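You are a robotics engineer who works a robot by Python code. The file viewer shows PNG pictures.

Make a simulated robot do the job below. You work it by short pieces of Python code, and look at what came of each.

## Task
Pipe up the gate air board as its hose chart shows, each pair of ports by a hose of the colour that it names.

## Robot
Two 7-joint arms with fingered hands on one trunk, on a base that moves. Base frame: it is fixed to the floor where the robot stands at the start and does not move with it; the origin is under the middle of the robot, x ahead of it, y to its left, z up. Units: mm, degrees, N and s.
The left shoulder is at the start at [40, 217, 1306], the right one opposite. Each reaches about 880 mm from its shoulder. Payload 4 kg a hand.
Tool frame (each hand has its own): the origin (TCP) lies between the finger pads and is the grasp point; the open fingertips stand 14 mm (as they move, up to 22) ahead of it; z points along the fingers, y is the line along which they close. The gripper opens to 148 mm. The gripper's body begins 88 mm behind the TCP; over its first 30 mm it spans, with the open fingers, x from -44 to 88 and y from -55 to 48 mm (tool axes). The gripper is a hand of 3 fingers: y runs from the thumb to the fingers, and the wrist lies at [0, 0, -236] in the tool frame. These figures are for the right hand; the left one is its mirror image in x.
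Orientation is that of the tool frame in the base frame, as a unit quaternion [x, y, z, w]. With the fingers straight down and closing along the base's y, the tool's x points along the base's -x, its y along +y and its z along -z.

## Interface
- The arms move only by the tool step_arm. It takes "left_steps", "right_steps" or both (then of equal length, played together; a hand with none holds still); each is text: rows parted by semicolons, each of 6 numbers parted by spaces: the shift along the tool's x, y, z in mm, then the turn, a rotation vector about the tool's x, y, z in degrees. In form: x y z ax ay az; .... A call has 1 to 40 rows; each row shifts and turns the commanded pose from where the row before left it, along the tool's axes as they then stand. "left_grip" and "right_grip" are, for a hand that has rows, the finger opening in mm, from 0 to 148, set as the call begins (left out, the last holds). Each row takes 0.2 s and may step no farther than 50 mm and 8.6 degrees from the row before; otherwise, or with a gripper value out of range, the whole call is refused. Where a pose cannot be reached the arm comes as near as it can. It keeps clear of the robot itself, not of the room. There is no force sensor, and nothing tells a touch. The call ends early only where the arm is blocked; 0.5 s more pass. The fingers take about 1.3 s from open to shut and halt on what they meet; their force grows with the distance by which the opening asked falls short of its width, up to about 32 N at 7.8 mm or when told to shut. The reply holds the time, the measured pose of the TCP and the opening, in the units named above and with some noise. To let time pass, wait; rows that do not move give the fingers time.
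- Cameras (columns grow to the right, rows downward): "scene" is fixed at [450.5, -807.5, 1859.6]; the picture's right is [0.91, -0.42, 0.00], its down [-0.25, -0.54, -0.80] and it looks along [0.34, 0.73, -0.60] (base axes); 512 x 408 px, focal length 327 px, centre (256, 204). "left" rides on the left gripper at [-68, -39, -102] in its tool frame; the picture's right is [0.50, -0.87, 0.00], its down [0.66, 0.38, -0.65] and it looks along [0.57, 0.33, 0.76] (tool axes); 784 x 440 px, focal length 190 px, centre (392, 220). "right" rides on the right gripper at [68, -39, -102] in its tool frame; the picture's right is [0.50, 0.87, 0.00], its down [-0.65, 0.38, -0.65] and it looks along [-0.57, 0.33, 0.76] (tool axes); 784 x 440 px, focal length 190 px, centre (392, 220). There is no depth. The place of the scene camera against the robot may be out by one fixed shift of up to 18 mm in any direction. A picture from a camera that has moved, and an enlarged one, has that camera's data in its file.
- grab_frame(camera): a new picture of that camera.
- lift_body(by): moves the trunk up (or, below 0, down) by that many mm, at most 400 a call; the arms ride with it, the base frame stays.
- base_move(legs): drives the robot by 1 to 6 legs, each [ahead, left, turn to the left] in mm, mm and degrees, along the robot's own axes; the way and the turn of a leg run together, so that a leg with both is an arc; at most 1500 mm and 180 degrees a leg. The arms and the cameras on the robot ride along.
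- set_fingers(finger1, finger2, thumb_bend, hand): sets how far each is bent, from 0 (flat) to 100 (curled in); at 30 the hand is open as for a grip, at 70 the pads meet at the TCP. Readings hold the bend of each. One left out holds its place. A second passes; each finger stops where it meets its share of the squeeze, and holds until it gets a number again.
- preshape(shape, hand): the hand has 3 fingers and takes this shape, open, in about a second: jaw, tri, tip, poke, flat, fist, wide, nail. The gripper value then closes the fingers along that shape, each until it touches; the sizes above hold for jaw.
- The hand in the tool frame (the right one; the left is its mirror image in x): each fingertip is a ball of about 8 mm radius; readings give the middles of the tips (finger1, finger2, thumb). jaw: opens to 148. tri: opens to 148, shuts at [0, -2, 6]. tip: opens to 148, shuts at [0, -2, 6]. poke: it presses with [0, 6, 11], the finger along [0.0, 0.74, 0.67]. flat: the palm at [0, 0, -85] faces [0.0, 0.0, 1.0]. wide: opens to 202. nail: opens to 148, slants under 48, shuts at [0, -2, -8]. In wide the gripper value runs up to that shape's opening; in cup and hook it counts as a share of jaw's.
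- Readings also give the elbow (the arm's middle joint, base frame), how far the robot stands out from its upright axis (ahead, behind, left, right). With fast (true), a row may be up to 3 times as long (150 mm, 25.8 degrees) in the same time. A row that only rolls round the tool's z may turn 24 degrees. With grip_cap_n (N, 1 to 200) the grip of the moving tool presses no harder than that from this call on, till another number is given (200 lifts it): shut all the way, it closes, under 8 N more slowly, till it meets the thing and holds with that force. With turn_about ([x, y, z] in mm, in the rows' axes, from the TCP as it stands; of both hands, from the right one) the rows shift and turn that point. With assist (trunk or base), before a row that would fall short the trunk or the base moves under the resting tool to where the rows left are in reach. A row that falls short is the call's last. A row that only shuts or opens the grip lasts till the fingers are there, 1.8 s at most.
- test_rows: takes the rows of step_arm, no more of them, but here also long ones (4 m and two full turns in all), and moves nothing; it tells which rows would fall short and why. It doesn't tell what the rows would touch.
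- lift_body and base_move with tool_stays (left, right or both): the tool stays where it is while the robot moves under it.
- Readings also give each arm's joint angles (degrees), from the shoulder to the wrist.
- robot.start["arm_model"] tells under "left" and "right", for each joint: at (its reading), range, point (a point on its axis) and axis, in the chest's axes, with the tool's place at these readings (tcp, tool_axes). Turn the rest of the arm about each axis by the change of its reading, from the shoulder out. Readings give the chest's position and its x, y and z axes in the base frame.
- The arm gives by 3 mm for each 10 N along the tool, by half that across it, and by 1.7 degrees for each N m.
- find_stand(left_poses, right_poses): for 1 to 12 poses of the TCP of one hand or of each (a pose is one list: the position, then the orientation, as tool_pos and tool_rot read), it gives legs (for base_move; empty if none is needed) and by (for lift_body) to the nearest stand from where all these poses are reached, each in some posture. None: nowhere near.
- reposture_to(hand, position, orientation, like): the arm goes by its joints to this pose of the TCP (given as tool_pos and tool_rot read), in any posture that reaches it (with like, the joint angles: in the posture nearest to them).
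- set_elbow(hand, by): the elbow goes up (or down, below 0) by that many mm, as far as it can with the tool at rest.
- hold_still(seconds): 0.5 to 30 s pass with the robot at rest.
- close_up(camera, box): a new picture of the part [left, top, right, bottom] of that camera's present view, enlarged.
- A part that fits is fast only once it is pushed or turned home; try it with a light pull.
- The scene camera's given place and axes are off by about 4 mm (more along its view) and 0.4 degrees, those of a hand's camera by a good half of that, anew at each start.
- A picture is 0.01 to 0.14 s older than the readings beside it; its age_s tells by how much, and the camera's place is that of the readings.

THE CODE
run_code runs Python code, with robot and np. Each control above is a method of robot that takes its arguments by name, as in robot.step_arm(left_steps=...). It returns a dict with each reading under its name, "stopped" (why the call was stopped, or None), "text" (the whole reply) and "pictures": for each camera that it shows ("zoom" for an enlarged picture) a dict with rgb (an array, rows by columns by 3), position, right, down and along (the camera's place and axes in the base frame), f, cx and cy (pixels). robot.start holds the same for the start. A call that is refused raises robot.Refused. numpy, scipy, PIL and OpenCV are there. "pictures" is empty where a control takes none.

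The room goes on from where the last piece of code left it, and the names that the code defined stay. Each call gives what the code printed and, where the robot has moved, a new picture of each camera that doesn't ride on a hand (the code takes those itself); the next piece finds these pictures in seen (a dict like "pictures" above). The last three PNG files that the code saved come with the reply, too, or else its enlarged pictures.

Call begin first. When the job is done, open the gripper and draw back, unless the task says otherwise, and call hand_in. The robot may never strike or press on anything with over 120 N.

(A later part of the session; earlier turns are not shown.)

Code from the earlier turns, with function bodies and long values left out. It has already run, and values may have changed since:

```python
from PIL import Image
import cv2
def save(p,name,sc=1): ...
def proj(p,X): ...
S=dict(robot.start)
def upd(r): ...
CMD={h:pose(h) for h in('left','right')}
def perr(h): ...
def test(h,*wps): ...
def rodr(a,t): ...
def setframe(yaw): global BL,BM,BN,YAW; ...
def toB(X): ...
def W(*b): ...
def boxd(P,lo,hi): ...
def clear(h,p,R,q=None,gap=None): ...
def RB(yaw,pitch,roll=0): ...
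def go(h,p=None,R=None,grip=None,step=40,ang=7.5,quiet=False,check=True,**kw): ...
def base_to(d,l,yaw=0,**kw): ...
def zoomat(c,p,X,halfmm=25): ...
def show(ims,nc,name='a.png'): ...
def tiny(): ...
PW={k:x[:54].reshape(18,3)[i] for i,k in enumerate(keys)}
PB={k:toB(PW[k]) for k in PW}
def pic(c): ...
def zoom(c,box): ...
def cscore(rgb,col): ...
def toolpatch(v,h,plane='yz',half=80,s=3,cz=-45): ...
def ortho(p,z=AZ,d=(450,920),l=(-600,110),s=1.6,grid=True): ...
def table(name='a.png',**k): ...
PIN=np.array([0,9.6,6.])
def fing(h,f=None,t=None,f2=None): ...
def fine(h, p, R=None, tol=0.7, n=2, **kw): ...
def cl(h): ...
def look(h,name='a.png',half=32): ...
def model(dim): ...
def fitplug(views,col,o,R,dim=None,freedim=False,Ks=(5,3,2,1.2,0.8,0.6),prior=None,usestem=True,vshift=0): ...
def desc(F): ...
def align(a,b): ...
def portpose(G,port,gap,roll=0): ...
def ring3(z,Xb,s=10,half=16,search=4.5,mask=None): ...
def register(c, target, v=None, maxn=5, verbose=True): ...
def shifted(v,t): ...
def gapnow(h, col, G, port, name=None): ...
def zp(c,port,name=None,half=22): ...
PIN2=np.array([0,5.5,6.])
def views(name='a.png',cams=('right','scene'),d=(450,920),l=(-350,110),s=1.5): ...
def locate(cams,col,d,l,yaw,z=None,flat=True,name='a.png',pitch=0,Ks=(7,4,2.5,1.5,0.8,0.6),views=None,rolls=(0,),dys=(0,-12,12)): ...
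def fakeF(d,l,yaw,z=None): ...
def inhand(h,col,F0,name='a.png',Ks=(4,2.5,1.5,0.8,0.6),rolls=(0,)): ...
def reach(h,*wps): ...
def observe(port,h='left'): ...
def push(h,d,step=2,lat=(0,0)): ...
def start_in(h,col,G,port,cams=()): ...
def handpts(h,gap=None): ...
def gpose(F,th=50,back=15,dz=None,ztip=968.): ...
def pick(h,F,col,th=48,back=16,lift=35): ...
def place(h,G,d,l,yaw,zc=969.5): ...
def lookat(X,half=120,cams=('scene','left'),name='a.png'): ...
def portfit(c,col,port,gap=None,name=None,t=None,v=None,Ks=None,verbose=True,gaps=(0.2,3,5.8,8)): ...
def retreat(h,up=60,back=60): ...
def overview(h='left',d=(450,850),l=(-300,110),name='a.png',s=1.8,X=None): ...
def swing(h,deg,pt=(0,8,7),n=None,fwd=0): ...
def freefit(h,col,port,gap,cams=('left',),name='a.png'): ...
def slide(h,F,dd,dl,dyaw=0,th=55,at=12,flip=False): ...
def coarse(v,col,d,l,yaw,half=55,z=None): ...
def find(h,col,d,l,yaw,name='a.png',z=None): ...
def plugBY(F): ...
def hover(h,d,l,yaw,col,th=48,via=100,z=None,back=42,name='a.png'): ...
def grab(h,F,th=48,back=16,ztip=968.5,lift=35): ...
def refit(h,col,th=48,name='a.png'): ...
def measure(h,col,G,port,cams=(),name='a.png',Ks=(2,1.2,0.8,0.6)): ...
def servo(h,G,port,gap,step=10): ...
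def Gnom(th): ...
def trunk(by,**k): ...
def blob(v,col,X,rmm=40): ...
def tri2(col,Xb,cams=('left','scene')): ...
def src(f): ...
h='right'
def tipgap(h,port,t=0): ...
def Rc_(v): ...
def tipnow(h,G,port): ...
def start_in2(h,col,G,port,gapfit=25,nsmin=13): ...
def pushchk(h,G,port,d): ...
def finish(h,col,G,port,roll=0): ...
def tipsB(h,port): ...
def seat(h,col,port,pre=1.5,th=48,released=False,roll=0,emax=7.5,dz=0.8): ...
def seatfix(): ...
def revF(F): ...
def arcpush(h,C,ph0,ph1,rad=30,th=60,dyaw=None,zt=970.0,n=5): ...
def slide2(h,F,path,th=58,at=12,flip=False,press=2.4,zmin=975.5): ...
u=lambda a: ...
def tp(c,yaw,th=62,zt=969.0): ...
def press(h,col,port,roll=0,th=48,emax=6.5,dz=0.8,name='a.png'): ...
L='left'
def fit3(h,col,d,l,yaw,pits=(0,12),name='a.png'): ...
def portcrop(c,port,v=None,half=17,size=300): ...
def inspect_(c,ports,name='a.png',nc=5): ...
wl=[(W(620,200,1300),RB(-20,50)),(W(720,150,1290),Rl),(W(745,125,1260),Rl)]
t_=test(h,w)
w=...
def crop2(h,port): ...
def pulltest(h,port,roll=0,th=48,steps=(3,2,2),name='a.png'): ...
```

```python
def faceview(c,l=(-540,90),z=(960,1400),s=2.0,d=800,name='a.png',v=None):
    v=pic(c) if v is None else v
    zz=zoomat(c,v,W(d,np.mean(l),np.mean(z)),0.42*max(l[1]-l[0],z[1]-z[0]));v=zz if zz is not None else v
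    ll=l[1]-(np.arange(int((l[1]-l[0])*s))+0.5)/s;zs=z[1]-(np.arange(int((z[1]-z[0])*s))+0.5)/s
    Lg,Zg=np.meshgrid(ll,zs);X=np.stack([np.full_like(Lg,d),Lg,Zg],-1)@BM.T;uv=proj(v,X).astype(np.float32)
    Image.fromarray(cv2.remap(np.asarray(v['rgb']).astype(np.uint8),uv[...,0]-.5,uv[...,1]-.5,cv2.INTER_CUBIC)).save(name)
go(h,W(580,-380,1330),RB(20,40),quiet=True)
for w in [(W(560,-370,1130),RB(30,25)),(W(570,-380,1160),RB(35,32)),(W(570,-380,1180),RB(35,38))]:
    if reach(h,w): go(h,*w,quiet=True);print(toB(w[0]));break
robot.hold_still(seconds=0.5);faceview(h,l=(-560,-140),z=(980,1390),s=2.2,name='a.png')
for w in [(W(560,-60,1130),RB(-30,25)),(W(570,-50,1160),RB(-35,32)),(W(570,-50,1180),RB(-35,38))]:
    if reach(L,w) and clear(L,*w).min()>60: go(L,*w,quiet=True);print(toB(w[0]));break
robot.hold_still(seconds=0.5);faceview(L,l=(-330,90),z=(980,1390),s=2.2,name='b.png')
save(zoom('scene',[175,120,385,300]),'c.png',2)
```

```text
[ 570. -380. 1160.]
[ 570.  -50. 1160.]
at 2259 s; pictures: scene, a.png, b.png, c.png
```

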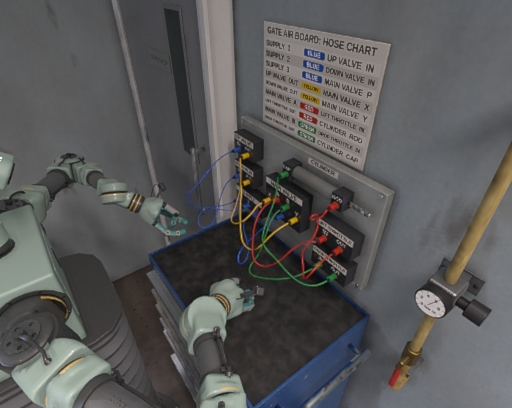

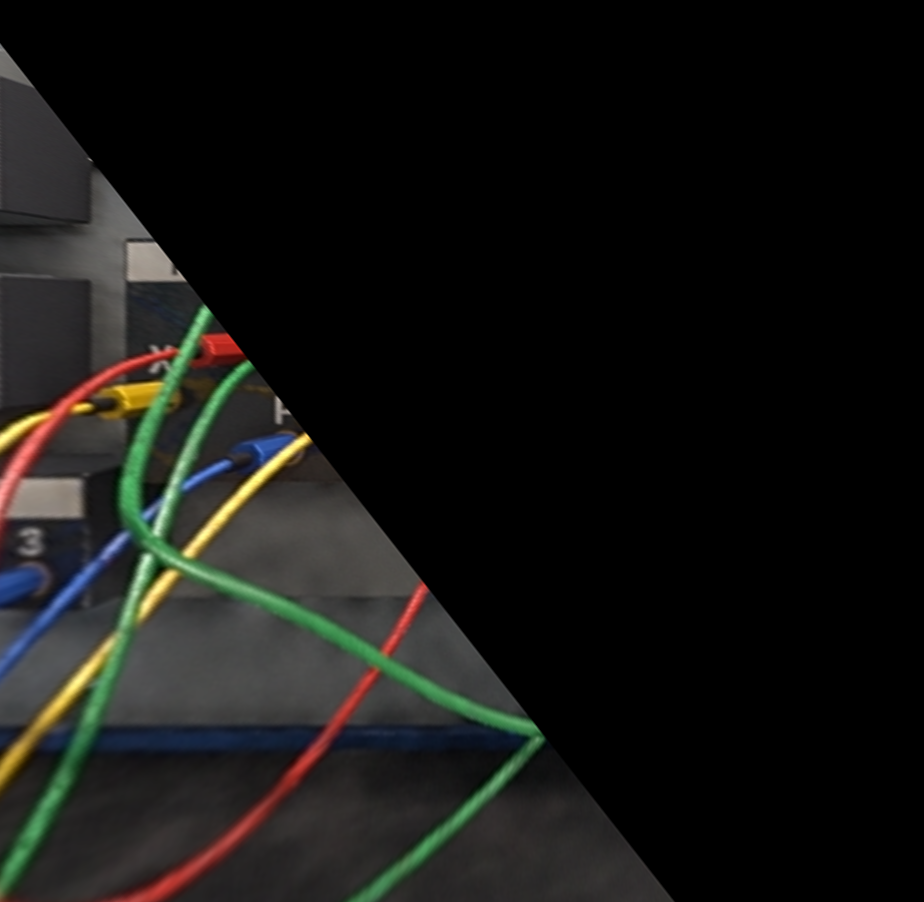

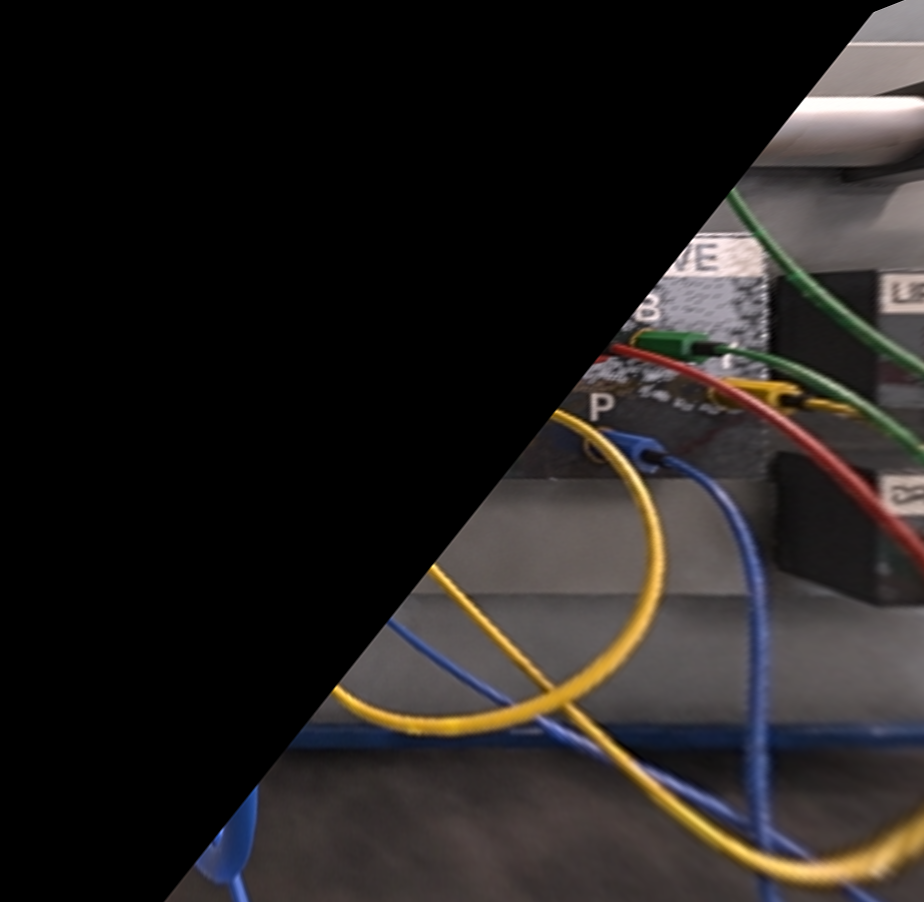

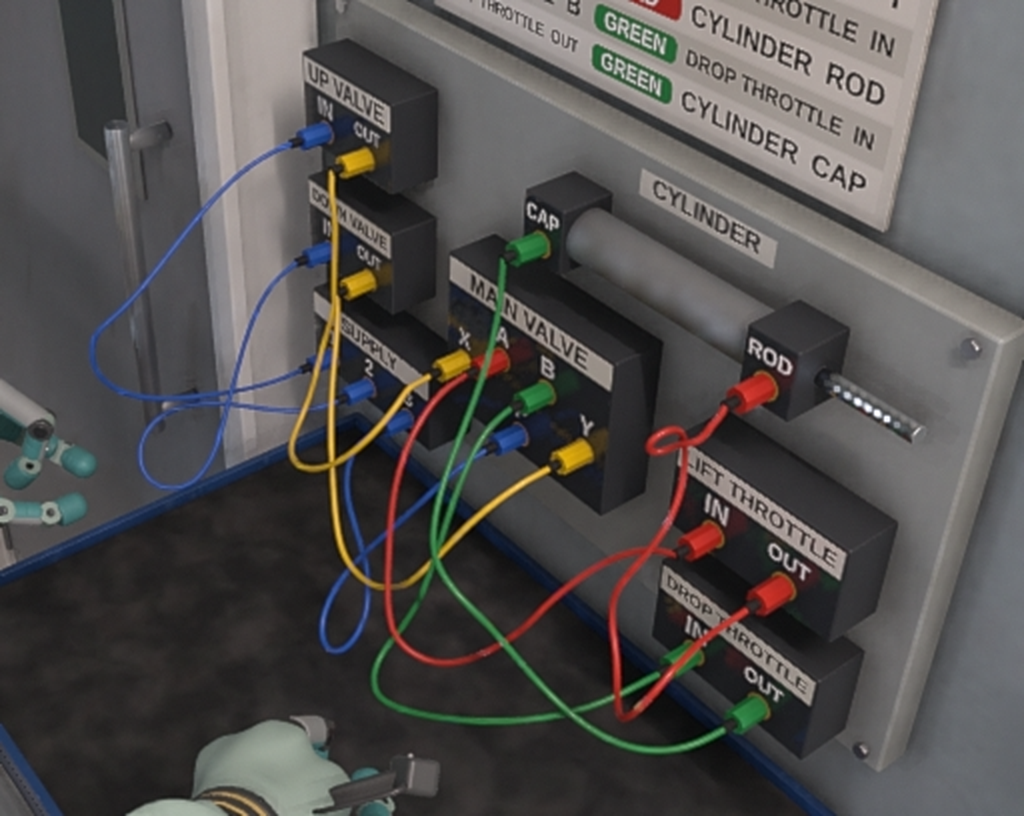

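```python
go(L,W(470,250,1220),RB(-50,45),quiet=True)
roll=50;up=rodr(BN,np.radians(roll))@[0,0,1];R=rodr(BN,np.radians(roll))@RB(0,48)
wps=[(W(570,-330,1350),RB(20,42)),(W(680,-170,1350),R),(PW['DO']-75*BN-R@PIN2+50*up,R),(PW['DO']-40*BN-R@PIN2+10*up,R),(PW['DO']-17*BN-R@PIN,R)]
t_=test(h,*wps);print(t_[:300],[clear(h,*w).round() for w in wps])
assert 'every row' in t_
for w in wps[:3]: go(h,*w,step=25,quiet=True)
save(pic(h),'a.png');lookat((780,-80,1240),half=130,cams=('scene','left'),name='b.png')
```

```text
every row is in reach
right fingertips at the last pose, as now bent (base frame): [[822.0, 133.0, 1195.0], [816.0, 160.0, 1228.0], [782.0, 121.0, 1226.0]] [array([370., 393., 267., 307., 345., 550.]), array([358., 381., 165., 205., 394., 442.]), array([259., 282.,  70., 110., 446., 398.]), array([234., 257.,  35.,  75., 465., 395.]), array([229., 252.,   9.,  49., 464., 408.])]
at 2269 s; pictures: scene, a.png, b.png
```

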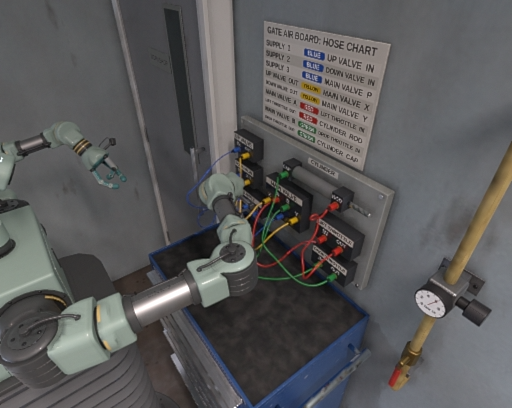

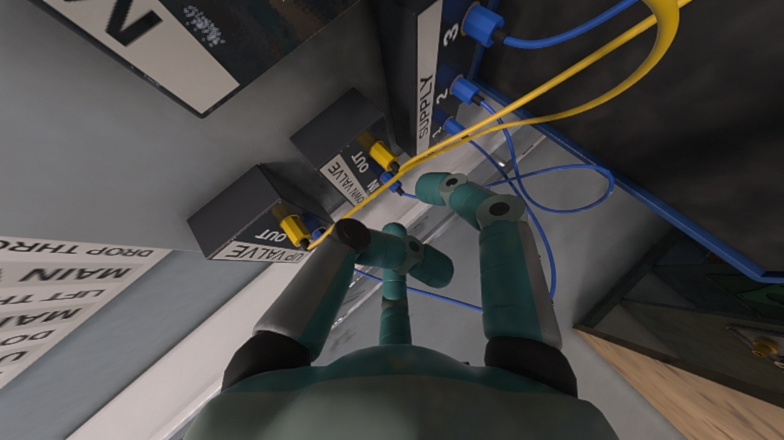

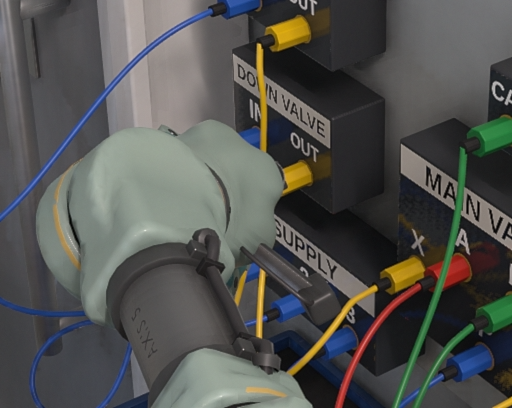

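```python
robot.hold_still(seconds=0.5);v=pic(h)
ims=[portcrop(h,p_,v,half=13,size=380) for p_ in ['DO','UO','S3','S2','S1','DI']];show([i for i in ims if i is not None],3,'a.png')
```

```text
at 2270 s; pictures: scene, a.png
```

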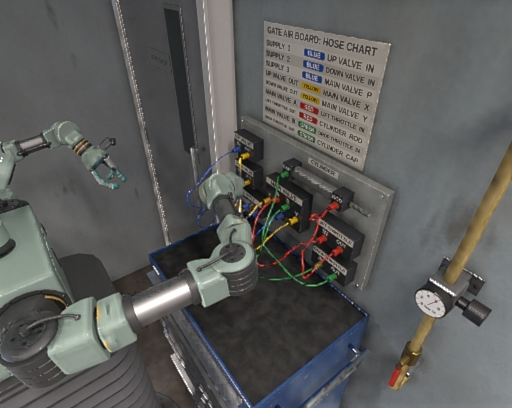

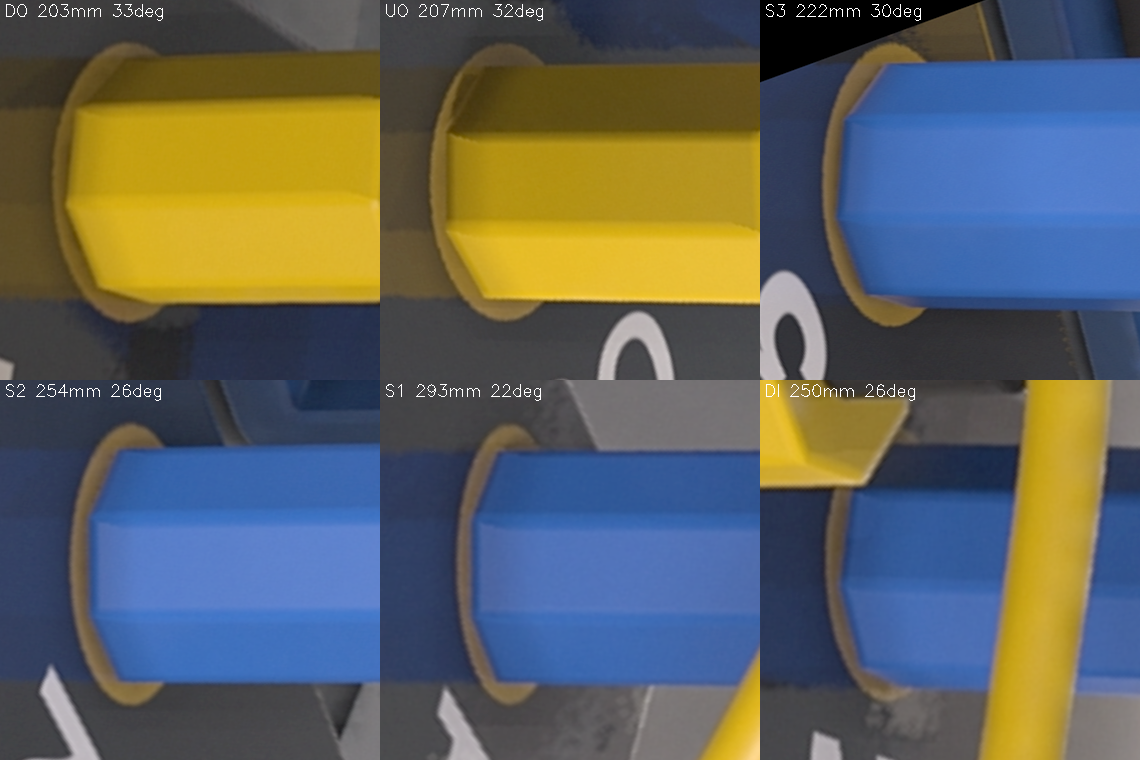

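```python
for w in wps[1::-1]: go(h,*w,step=25,quiet=True)
HV=[]
def addview(c):
    robot.hold_still(seconds=0.5);v=pic(c);HV.append((c,v))
for w in [(W(620,-440,1400),RB(0,45)),(W(620,-250,1420),RB(0,50)),(W(600,-260,1230),RB(5,45)),(W(600,-480,1200),RB(0,45)),(W(600,-540,1090),RB(10,45))]:
    if reach(h,w): go(h,*w,quiet=True);addview(h)
    else: print('skip',toB(w[0]))
go(h,W(450,-650,1250),RB(60,45),quiet=True)
for w in [(W(580,80,1420),RB(0,45)),(W(600,-130,1420),RB(0,50)),(W(570,-150,1230),RB(-5,45)),(W(560,60,1230),RB(-10,45)),(W(560,90,1090),RB(-25,42))]:
    if reach(L,w): go(L,*w,quiet=True);addview(L)
    else: print('skip',toB(w[0]))
go(L,W(470,280,1220),RB(-50,45),quiet=True)
HV.append(('scene',zoom('scene',[165,120,385,300])))
show([cv2.resize(np.asarray(v['rgb']).astype(np.uint8),(392,220)) for c,v in HV],4,'a.png');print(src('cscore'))
```

```text
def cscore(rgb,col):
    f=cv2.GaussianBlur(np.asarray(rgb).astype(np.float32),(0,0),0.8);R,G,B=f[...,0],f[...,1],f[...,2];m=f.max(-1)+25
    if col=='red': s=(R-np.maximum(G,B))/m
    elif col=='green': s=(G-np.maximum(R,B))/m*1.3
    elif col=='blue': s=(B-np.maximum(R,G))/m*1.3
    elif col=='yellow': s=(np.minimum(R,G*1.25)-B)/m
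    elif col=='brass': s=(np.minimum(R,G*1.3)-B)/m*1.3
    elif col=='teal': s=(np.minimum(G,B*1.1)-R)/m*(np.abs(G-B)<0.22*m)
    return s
at 2302 s; pictures: scene, a.png
```

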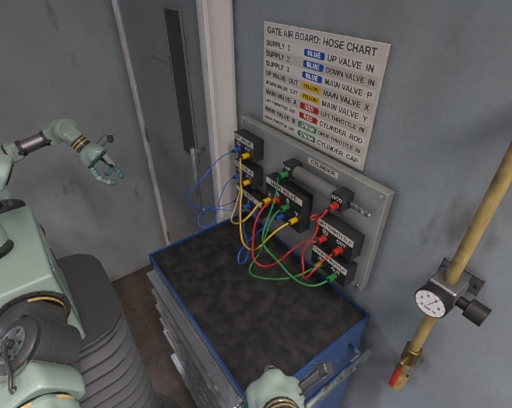

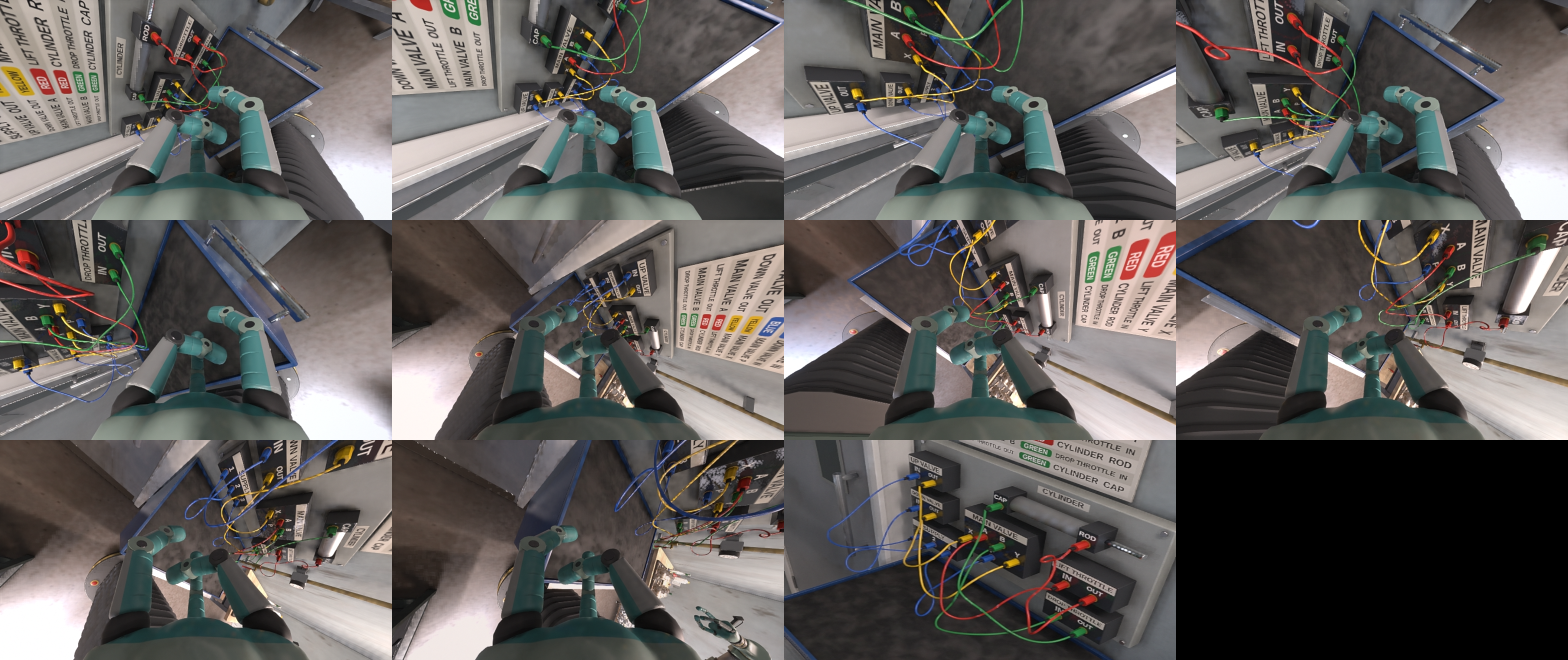

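```python
import time as _t
t0_=_t.time()
hm={}
for c in ('left','right'):
    st=np.stack([np.asarray(v['rgb']).astype(np.float32) for cc,v in HV if cc==c]);m=np.zeros(st.shape[1:3],np.uint8)
    P_=np.array([[150,440],[222,380],[255,325],[335,218],[410,215],[412,172],[470,175],[528,200],[555,335],[580,380],[620,440]])
    if c=='left': P_[:,0]=784-P_[:,0]
    cv2.fillPoly(m,[P_],1);hm[c]=m
gd,gl,gz=np.meshgrid(np.arange(590,812,4.),np.arange(-560,110,4.),np.arange(985,1370,4.),indexing='ij');GB=np.stack([gd,gl,gz],-1).reshape(-1,3).astype(np.float32);GW=GB@BM.T
cols=['blue','yellow','red','green'];thr=dict(blue=0.22,yellow=0.35,red=0.25,green=0.16)
cnt={c:np.zeros(len(GB),np.int8) for c in cols};vis=np.zeros(len(GB),np.int8)
for c,v in HV:
    uv=proj(v,GW);H_,W_=v['rgb'].shape[:2];dep=(GW-v['position'])@v['along']
    ok=(dep>20)&(uv[:,0]>1)&(uv[:,0]<W_-1)&(uv[:,1]>1)&(uv[:,1]<H_-1);iu=np.clip(uv[:,0],0,W_-1).astype(int);iv=np.clip(uv[:,1],0,H_-1).astype(int)
    if c!='scene': ok&=hm[c][iv,iu]==0
    vis+=ok;tol=(3.0 if c!='scene' else 5)*v['f']/np.maximum(dep,20)+0.7
    for col in cols:
        m=(cscore(v['rgb'],col)>thr[col])
        if col=='yellow': m&=cscore(v['rgb'],'red')<0.25
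        dt=cv2.distanceTransform((~m).astype(np.uint8),cv2.DIST_L2,3);cnt[col]+=ok&(dt[iv,iu]<=tol)
HP={col:GB[(vis>=4)&(cnt[col]>=np.maximum(4,np.ceil(vis*0.66)))] for col in cols};print({k:len(x) for k,x in HP.items()},_t.time()-t0_)
rgbc=dict(blue=(70,120,255),yellow=(255,220,0),red=(255,50,50),green=(40,220,90))
def plot3(extra=None,name='a.png'):
    s=1.3;im=np.zeros((int(720*s),int(1000*s),3),np.uint8)
    f1=lambda P:np.c_[(120-P[:,1])*s,(1400-P[:,2])*s];f2=lambda P:np.c_[(120-P[:,1])*s,(450+860-P[:,0])*s];f3=lambda P:np.c_[(700+P[:,0]-570)*s,(1400-P[:,2])*s]
    for f in (f1,f2,f3):
        for col in cols:
            for x,y in f(HP[col]).astype(int): cv2.circle(im,(x,y),1,rgbc[col],-1)
        for k in PB:
            x,y=f(np.array([PB[k]]))[0].astype(int);cv2.circle(im,(x,y),5,(255,255,255),1)
            if f is f1: cv2.putText(im,k,(x+5,y-5),0,0.45,(255,255,255))
        if extra is not None:
            for (x,y),r_ in zip(f(extra[0]).astype(int),extra[1]): cv2.circle(im,(x,y),int(r_*s),(160,160,160),1)
    Image.fromarray(im).save(name)
plot3()
```

```text
{'blue': 10175, 'yellow': 4886, 'red': 3644, 'green': 3316} 4.745394468307495
at 2302 s; pictures: a.png
```

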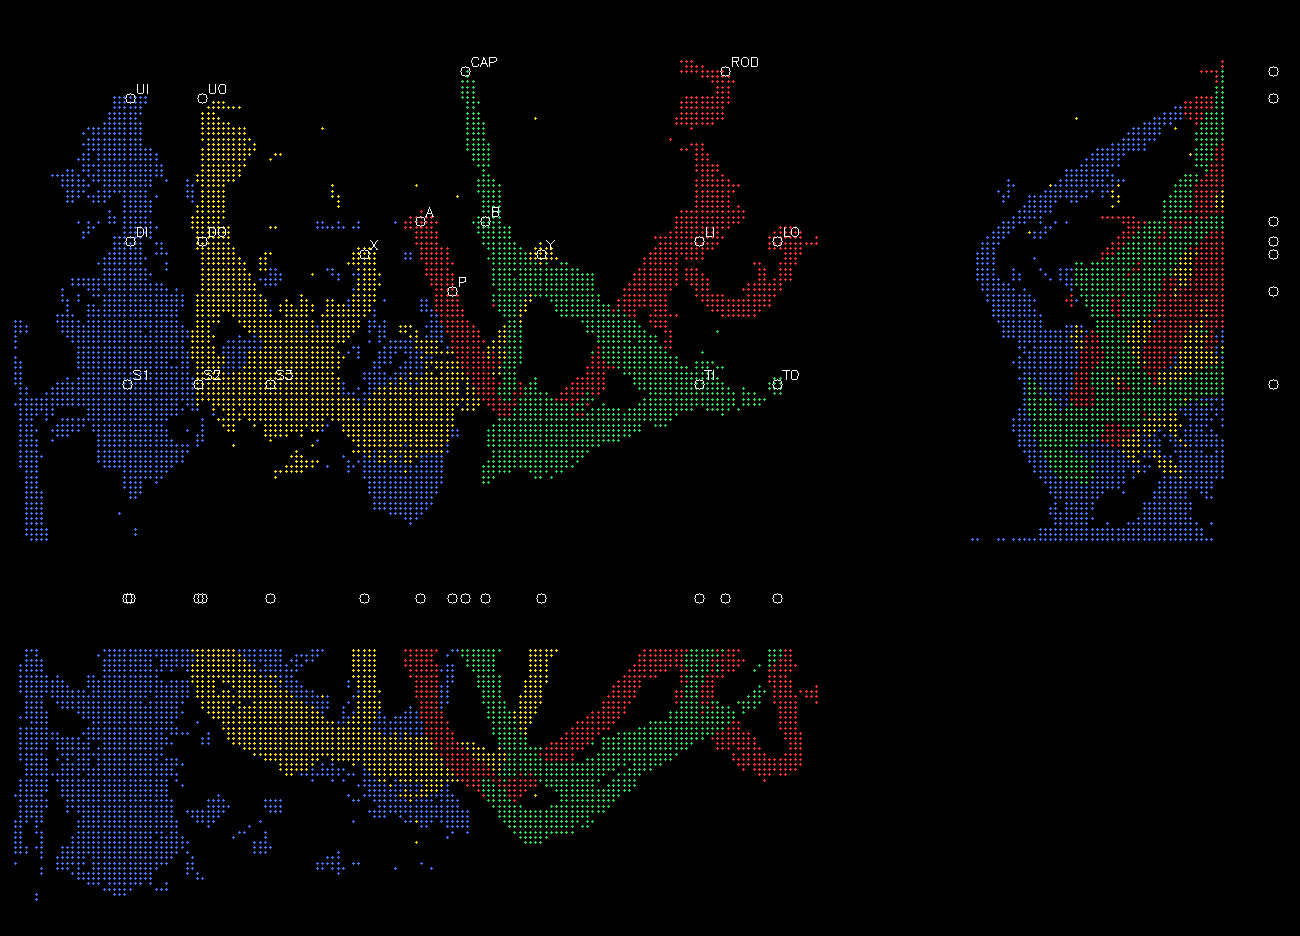

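```python
acc={c:np.zeros(len(GB),np.float32) for c in cols};worst={c:np.zeros(len(GB),np.float32) for c in cols};vis=np.zeros(len(GB),np.int8)
thr=dict(blue=0.25,yellow=0.35,red=0.25,green=0.16)
for c,v in HV:
    uv=proj(v,GW);H_,W_=v['rgb'].shape[:2];dep=(GW-v['position'])@v['along']
    ok=(dep>20)&(uv[:,0]>1)&(uv[:,0]<W_-1)&(uv[:,1]>1)&(uv[:,1]<H_-1);iu=np.clip(uv[:,0],0,W_-1).astype(int);iv=np.clip(uv[:,1],0,H_-1).astype(int)
    if c!='scene': ok&=hm[c][iv,iu]==0
    vis+=ok
    for col in cols:
        m=(cscore(v['rgb'],col)>thr[col]).astype(np.uint8)
        if col=='yellow': m&=(cscore(v['rgb'],'red')<0.25)
        if col=='blue':
            m&=(np.asarray(v['rgb'])[...,2]>75);m&=cv2.dilate(cv2.morphologyEx(m,cv2.MORPH_OPEN,np.ones((11,11),np.uint8)),np.ones((5,5),np.uint8))==0
        dt=cv2.distanceTransform(1-m,cv2.DIST_L2,3);dm=np.clip(dt[iv,iu]*np.maximum(dep,20)/v['f']-(2 if c=='scene' else 0),0,12)*ok
        acc[col]+=dm;worst[col]=np.maximum(worst[col],dm)
HP={col:GB[(vis>=5)&((acc[col]-worst[col])/np.maximum(vis-1,1)<0.9)&(GB[:,1]<75)] for col in cols};print({k:len(x) for k,x in HP.items()});plot3()
```

```text
{'blue': 1466, 'yellow': 1070, 'red': 971, 'green': 346}
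at 2302 s; pictures: a.png
```

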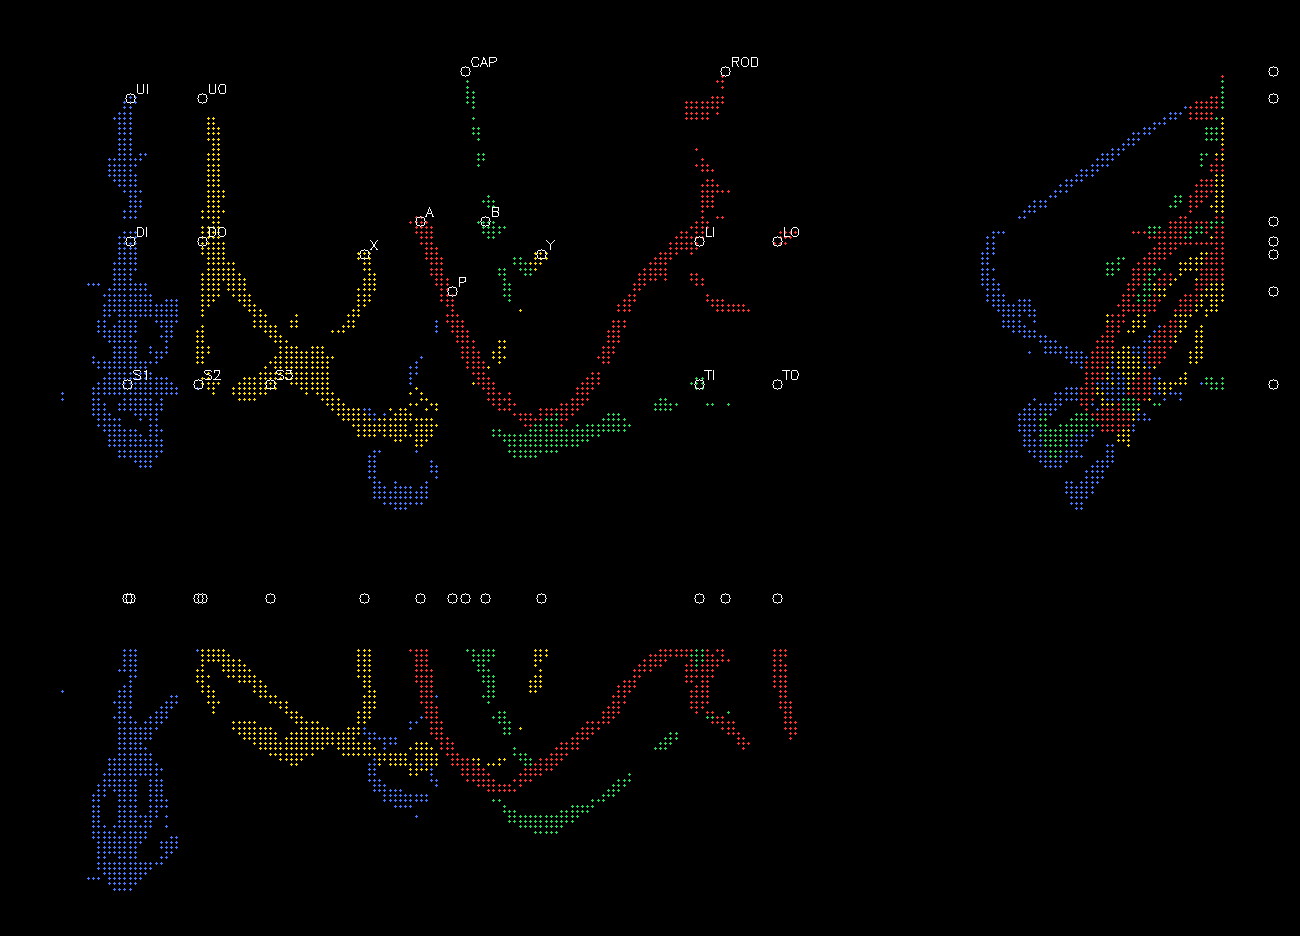

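```python
HL={('UI','S1'):[(780,21,1310),(720,24,1270),(650,20,1228),(625,15,1195),(650,10,1155),(710,15,1120),(770,20,1104)],
('DI','S2'):[(780,20,1190),(745,25,1140),(710,30,1080),(680,20,1045),(655,10,1070),(680,-5,1100),(760,-10,1100)],
('S3','P'):[(780,-105,1085),(740,-160,1050),(700,-205,1030),(695,-185,1012),(720,-170,1040),(750,-200,1110),(790,-222,1165)],
('UO','X'):[(810,-42,1260),(805,-45,1200),(790,-36,1130),(760,-60,1098),(730,-100,1110),(745,-145,1150),(780,-163,1190)],
('DO','Y'):[(795,-70,1160),(750,-120,1110),(730,-170,1070),(720,-210,1070),(725,-260,1120),(770,-290,1185)],
('A','LI'):[(770,-208,1215),(730,-230,1150),(705,-260,1100),(715,-295,1078),(750,-340,1120),(800,-380,1190)],
('B','TI'):[(760,-262,1210),(720,-275,1150),(690,-270,1080),(675,-290,1055),(700,-350,1070),(760,-405,1095)],
('CAP','TO'):[(795,-250,1270),(740,-280,1200),(720,-350,1150),(735,-420,1105),(770,-470,1098)],
('LO','ROD'):[(760,-485,1205),(720,-470,1165),(740,-435,1165),(765,-415,1190),(790,-425,1250),(790,-415,1320)]}
def dens(P,ds=6):
    P=np.array(P,float);s=np.r_[0,np.cumsum(np.linalg.norm(np.diff(P,axis=0),axis=1))];t=np.arange(0,s[-1],ds);return np.stack([np.interp(t,s,P[:,i]) for i in range(3)],1)
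HD={k:dens([PB[k[0]]-[36,0,0]]+v+[PB[k[1]]-[36,0,0]]) for k,v in HL.items()}
def hsph(hh):
    sx=1 if hh=='right' else -1;P=[[0,0,-112,47],[0,0,-140,44],[0,0,-175,42],[0,0,-205,48],[0,0,-236,52],[68*sx,-39,-108,17],[52*sx,-30,-118,10],[45*sx,-26,-150,6]]
    for s in (1,-1): P+=[[22*s,12,6,8],[37*s,21,-12,10],[43*s,25,-40,11],[38*s,22,-62,11],[32*s,18,-85,13]]
    P+=[[0,-37,-85,13],[0,-40,-60,11],[0,-38,-35,11],[0,-5,-25,10],[0,29,-39,9]]
    return np.array(P,float)
def score_(hh,port,th,roll,back=31):
    R=rodr(BN,np.radians(roll))@RB(0,th);p=PW[port]-back*BN-R@PIN2;H=hsph(hh);C=toB(p+H[:,:3]@R.T);r=H[:,3]
    pl=np.vstack([[PB[k]-[x,0,0] for x in (4,12,20,30)] for k in PB if k!=port])
    hard=min((np.linalg.norm(C[:,None]-pl[None],axis=-1)-r[:,None]-8.7).min(),(849.5-C[:,0]-r).min(),(C[:,2]-r-975).min(),(boxd(C,[795,95,0],[2000,2000,3000])-r).min(),(boxd(C,[790,-900,700],[900,-680,2000])-r).min())
    pen={}
    for k,Pk in HD.items():
        Pk=Pk[np.linalg.norm(Pk-PB[port],axis=1)>60] if port in k else Pk
        x=-(np.linalg.norm(C[:,None]-Pk[None],axis=-1)-r[:,None]-2.5).min()
        if x>0: pen['-'.join(k)]=round(x)
    return hard,pen,p,R
for port in ['S2','S3','DI','S1','TI','P','DO']:
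    res=[]
    for hh in ('right','left'):
        for th in (30,38,48,58):
            for roll in range(-180,180,10):
                hard,pen,p,R=score_(hh,port,th,roll)
                if hard>5: res.append((sum(pen.values()),hh,th,roll,round(hard),pen))
    res.sort(key=lambda x:x[0]);print(port)
    for r_ in res[:7]: print('   ',r_)
tiny()
```

```text
S2
    (1, 'right', 48, 0, 12, {'UO-X': 1})
    (1, 'left', 48, 0, 12, {'UO-X': 1})
    (2, 'right', 38, 0, 12, {'UO-X': 2})
    (2, 'left', 38, 0, 12, {'UO-X': 2})
    (3, 'left', 48, 30, 15, {'UO-X': 3})
    (5, 'right', 30, 10, 12, {'UO-X': 5})
    (5, 'left', 30, 10, 12, {'UO-X': 5})
S3
    (0, 'right', 48, 10, 14, {})
    (0, 'left', 48, 10, 14, {})
    (4, 'right', 30, -20, 18, {'DO-Y': 4})
    (4, 'right', 30, -10, 14, {'UO-X': 3, 'DO-Y': 1})
    (4, 'right', 48, 0, 12, {'UO-X': 4})
    (4, 'left', 30, -20, 18, {'DO-Y': 4})
    (4, 'left', 30, -10, 14, {'UO-X': 3, 'DO-Y': 1})
DI
    (0, 'right', 30, -140, 20, {})
    (0, 'right', 30, -130, 11, {})
    (0, 'right', 30, -120, 5, {})
    (0, 'right', 30, -60, 5, {})
    (0, 'right', 30, 50, 22, {})
    (0, 'right', 30, 60, 13, {'UO-X': 0})
    (0, 'right', 38, -140, 15, {'DI-S2': 0})
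S1
    (0, 'right', 48, -30, 11, {'DI-S2': 0})
    (2, 'right', 38, -40, 13, {'UI-S1': 1, 'DI-S2': 1})
    (2, 'left', 38, -40, 13, {'UI-S1': 1, 'DI-S2': 1})
    (3, 'right', 38, -30, 18, {'UI-S1': 1, 'DI-S2': 2})
    (3, 'left', 38, -30, 18, {'UI-S1': 1, 'DI-S2': 2})
    (3, 'left', 48, 60, 11, {'UO-X': 1, 'DO-Y': 2})
    (4, 'right', 48, 30, 15, {'DI-S2': 4})
TI
    (0, 'right', 30, 110, 6, {})
    (0, 'right', 30, 120, 5, {})
    (0, 'left', 30, 110, 6, {})
    (0, 'left', 30, 120, 14, {})
    (9, 'right', 30, 70, 6, {'LO-ROD': 9})
    (9, 'left', 30, 70, 6, {'LO-ROD': 9})
    (13, 'right', 38, -20, 18, {'CAP-TO': 4, 'LO-ROD': 9})
P
    (0, 'right', 38, -50, 6, {})
    (0, 'right', 48, -50, 5, {})
    (0, 'left', 38, -50, 6, {})
    (0, 'left', 48, -50, 5, {})
    (4, 'right', 30, -50, 10, {'B-TI': 4})
    (4, 'left', 30, -50, 10, {'B-TI': 4})
    (9, 'right', 30, -130, 15, {'S3-P': 5, 'UO-X': 4})
DO
    (0, 'right', 30, -10, 15, {'UI-S1': 0})
    (0, 'right', 30, 30, 17, {'UO-X': 0})
    (0, 'right', 38, 40, 21, {})
    (0, 'right', 48, 40, 15, {})
    (0, 'left', 30, -10, 15, {'UI-S1': 0})
    (0, 'left', 30, 30, 17, {'UO-X': 0})
    (0, 'left', 30, 100, 26, {})
at 2302 s; pictures: t.png
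```

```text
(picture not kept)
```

```python
go(h,W(470,-560,1300),RB(40,45),quiet=True)
base_to(100,50)
def pathscore(hh,port,th,roll,dirs=None):
    hard,pen,p,R=score_(hh,port,th,roll,back=36);up=rodr(BN,np.radians(roll))@[0,0,1];out=[]
    H=hsph(hh);r=H[:,3];pl=np.vstack([[PB[k]-[x,0,0] for x in (4,12,20,30)] for k in PB if k!=port]);allh=np.vstack([Pk[np.linalg.norm(Pk-PB[port],axis=1)>50] for Pk in HD.values()])
    for el in (10,20,30,40,50):
        dv=-BN*np.cos(np.radians(el))+up*np.sin(np.radians(el));hm_=99;pm_=-99
        for s in range(0,200,10):
            C=toB(p+s*dv+H[:,:3]@R.T)
            hm_=min(hm_,(np.linalg.norm(C[:,None]-pl[None],axis=-1)-r[:,None]-8.7).min(),(boxd(C,[795,95,0],[2000,2000,3000])-r).min(),(C[:,2]-r-975).min());pm_=max(pm_,-(np.linalg.norm(C[:,None]-allh[None],axis=-1)-r[:,None]-2.5).min())
        out.append((el,round(hm_),round(pm_)))
    return out
for port,th,roll in [('S3',48,10),('S3',42,8),('S2',45,0),('S2',42,5),('DI',40,50),('DO',42,40),('S1',48,30),('S1',45,-30),('P',38,-50),('P',33,-50),('TI',38,-20),('TI',30,70),('TI',30,112)]:
    hard,pen,p,R=score_(h,port,th,roll);print(port,th,roll,round(hard),pen,pathscore(h,port,th,roll))
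```

```text
base [99.49 50.9 ] 0.052575188106406046 None
S3 48 10 14 {} [(10, 18, 9), (20, 18, 9), (30, 18, 8), (40, 18, 9), (50, 18, 11)]
S3 42 8 13 {'UO-X': 3} [(10, 17, 10), (20, 17, 10), (30, 17, 10), (40, 17, 10), (50, 17, 10)]
S2 45 0 12 {'UO-X': 3} [(10, 16, 11), (20, 16, 10), (30, 16, 7), (40, 16, 8), (50, 16, 8)]
S2 42 5 12 {'UO-X': 11} [(10, 16, 9), (20, 16, 9), (30, 16, 9), (40, 16, 10), (50, 16, 11)]
DI 40 50 20 {'UO-X': 0} [(10, 21, 8), (20, 21, 10), (30, 21, 6), (40, 21, 4), (50, 21, 1)]
DO 42 40 21 {'UO-X': 0} [(10, 22, 3), (20, 22, 3), (30, 22, 3), (40, 22, 3), (50, 22, 3)]
S1 48 30 15 {'DI-S2': 4} [(10, 21, 9), (20, 21, 8), (30, 21, 8), (40, 21, 10), (50, 21, 10)]
S1 45 -30 15 {} [(10, 17, 15), (20, 17, 11), (30, 17, 8), (40, 17, 7), (50, 16, 3)]
P 38 -50 6 {} [(10, 8, 8), (20, 8, 8), (30, 8, 7), (40, 8, 8), (50, 8, 7)]
P 33 -50 8 {'B-TI': 2} [(10, 10, 6), (20, 10, 6), (30, 10, 7), (40, 10, 7), (50, 10, 6)]
TI 38 -20 18 {'CAP-TO': 4, 'LO-ROD': 9} [(10, 22, 13), (20, 22, 12), (30, 22, 11), (40, 22, 10), (50, 22, 10)]
TI 30 70 6 {'LO-ROD': 9} [(10, 9, 9), (20, 9, 9), (30, 9, 9), (40, 9, 9), (50, 9, 9)]
TI 30 112 7 {} [(10, 1, 6), (20, -11, 6), (30, -22, 6), (40, -33, 5), (50, -41, 5)]
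at 2306 s; pictures: scene
```

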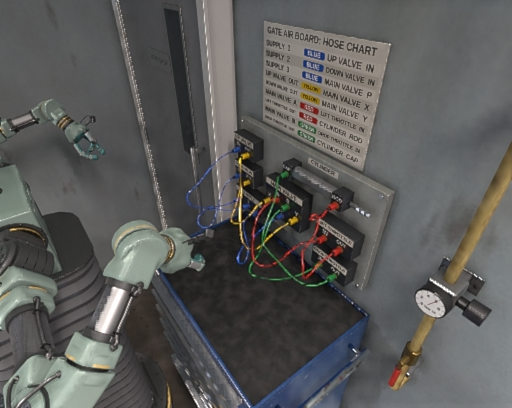

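```python
def appr(h,port,th,roll,el=45,dist=150,dz=0.5):
    up=rodr(BN,np.radians(roll))@[0,0,1];R=rodr(BN,np.radians(roll))@RB(0,th);p=PW[port]-37*BN-R@PIN2+dz*up;dv=-BN*np.cos(np.radians(el))+up*np.sin(np.radians(el))
    return [(p+dist*dv,R),(p+60*dv,R),(p+12*dv,R),(p,R)]
def press2(h,port,w,emax=6.5,name='a.png',steps=(4,3,2.5,2,2,2,1.5)):
    p,R=w[3];go(h,*w[2],step=8,quiet=True);robot.hold_still(seconds=0.5);im0=portcrop(h,port,half=13,size=380)
    go(h,p,R,quiet=True,step=6);es=[]
    for i in range(3): upd(robot.hold_still(seconds=0.5));es.append(perr(h)[0])
    e=np.mean(es,0);go(h,CMD[h][0]-e-np.array([0.6,0.5,0.8])@BM.T,R,quiet=True)
    upd(robot.set_fingers(hand=h,finger1=69,finger2=69));e0=toB(e)[0];print('e0',toB(e).round(1),S[h+'_fingertips'][:2])
    for d in steps:
        e=push(h,d,step=2.5);tg=tipgap(h,port);print(f'tips {tg:.1f}',np.round(np.mean(S[h+'_fingertips'][:2],0),1))
        if e[0]-e0<-emax or tg<2.5: break
    z1=zp(h,port,half=24)
    if tg>2.5: go(h,CMD[h][0]-9*BN,step=5,quiet=True,check=False)
    upd(robot.set_fingers(hand=h,finger1=61,finger2=61));go(h,*w[2],quiet=True,step=6);robot.hold_still(seconds=0.5);im2=portcrop(h,port,half=13,size=380)
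    Image.fromarray(np.hstack([im0,cv2.resize(np.asarray(z1['rgb']).astype(np.uint8),(677,380)),im2])).save(name)
w=appr(h,'DI',40,50,el=45);pre=(W(600,-200,1380),RB(10,42))
t_=test(h,pre,*w);print(t_[:300],[clear(h,*x).round() for x in w]);assert 'every row' in t_
go(h,*pre,quiet=True);go(h,*w[0],quiet=True);go(h,*w[1],step=20,quiet=True);go(h,*w[2],step=10,quiet=True)
save(pic(h),'b.png');lookat((780,-40,1240),half=130,cams=('scene','left'),name='c.png')
```

```text
every row is in reach
right fingertips at the last pose, as now bent (base frame): [[788.0, 184.0, 1194.0], [782.0, 211.0, 1227.0], [744.0, 175.0, 1222.0]] [array([292., 315., 137., 176., 493., 586.]), array([251., 274.,  74., 100., 527., 561.]), array([229., 252.,  40.,  63., 545., 554.]), array([224., 247.,  31.,  55., 549., 552.])]
at 2312 s; pictures: scene, b.png, c.png
```

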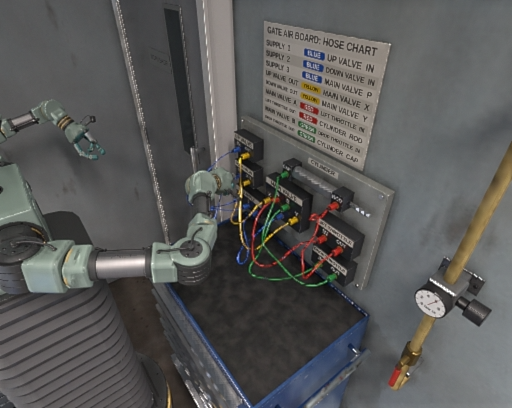

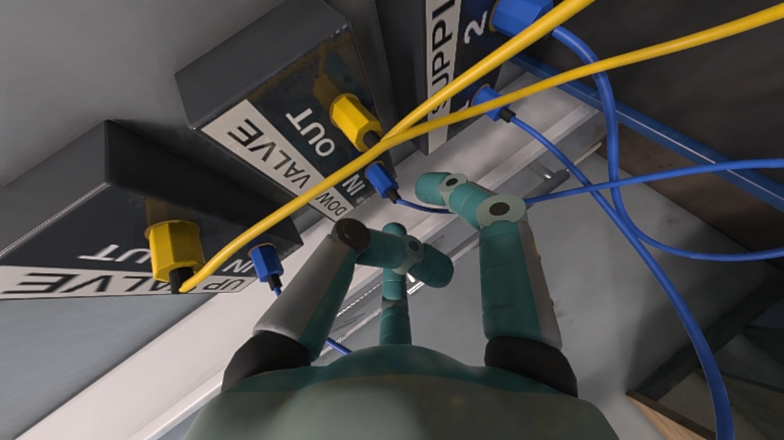

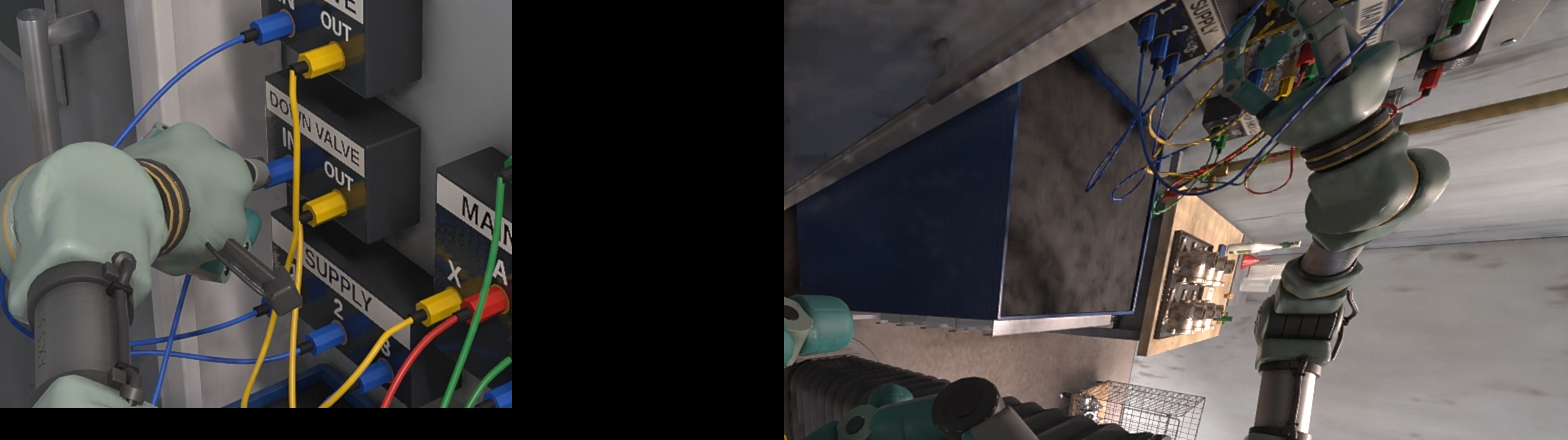

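```python
press2(h,'DI',w)
```

```text
e0 [ 1.3  2.2 -2.1] [[9.6, 4.9, 6.0], [-8.7, 3.6, 6.1]]
push 4.0 err [-1.3  1.1  0.1]; tips 11.3 [-0.1  5.8  7.4]
push 3.0 err [1.  2.1 0.1]; tips 6.5 [0.  6.6 7.2]
push 2.5 err [-1.1  0.6 -1.4]; tips 7.3 [-1.3  6.4  5.6]
push 2.0 err [-3.2  1.6  1.1]; tips 7.0 [1.1 7.1 6.8]
push 2.0 err [-5.   1.2 -0.7]; tips 7.5 [-1.9  7.6  6.3]
push 2.0 err [-7.   1.9 -1.4]; tips 7.0 [-1.1  6.4  6. ]
at 2328 s; pictures: scene, a.png
```

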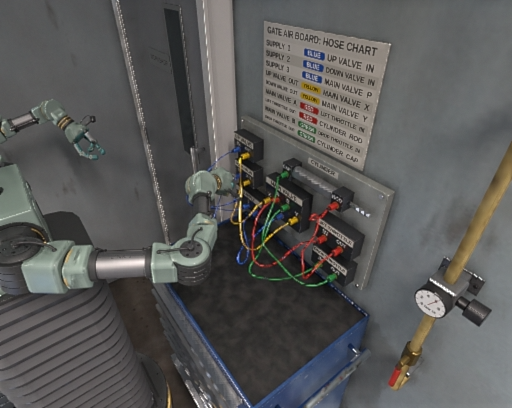

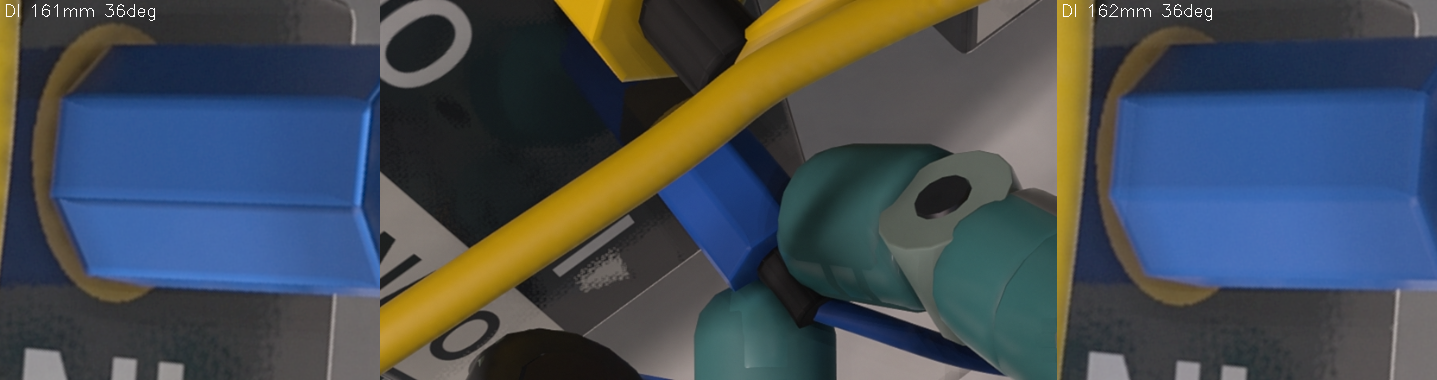

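```python
go(h,*w[1],step=12,quiet=True);go(h,*w[0],step=20,quiet=True)
w=appr(h,'DO',42,40,el=35)
t_=test(h,*w);print(t_[:100]);assert 'every row' in t_
go(h,*w[0],quiet=True);go(h,*w[1],step=20,quiet=True)
press2(h,'DO',w,emax=6.0)
go(h,*w[1],step=12,quiet=True);go(h,*w[0],step=20,quiet=True)
w=appr(h,'S2',45,0,el=30,dist=210);mid=(W(620,-60,1290),RB(0,45))
t_=test(h,mid,*w);print(t_[:300],[clear(h,*x).round() for x in w]);lookat((780,-40,1200),half=170,cams=('scene',),name='c.png')
```

```text
every row is in reach
right fingertips at the last pose, as now bent (base frame): [[800.0, 125.0, 1
e0 [ 1.7  1.6 -0.6] [[12.9, 5.2, 8.3], [-8.5, 4.4, 5.3]]
push 4.0 err [-1.8  2.6 -0.7]; tips 12.7 [2.2 5.3 6.2]
push 3.0 err [-0.   1.4 -1.1]; tips 9.8 [0.5 7.7 5.9]
push 2.5 err [-2.9  3.9  0.6]; tips 7.4 [2.  5.9 8. ]
push 2.0 err [-4.7  4.3  1.6]; tips 7.5 [3.3 6.6 8.2]
every row is in reach
right fingertips at the last pose, as now bent (base frame): [[800.0, 122.0, 1099.0], [792.0, 163.0, 1099.0], [755.0, 133.0, 1119.0]] [array([237., 260., 214., 215., 595., 494.]), array([162., 185.,  84., 120., 564., 515.]), array([138., 161.,  43.,  83., 560., 523.]), array([132., 155.,  32.,  73., 560., 525.])]
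at 2353 s; pictures: scene, a.png, c.png
```

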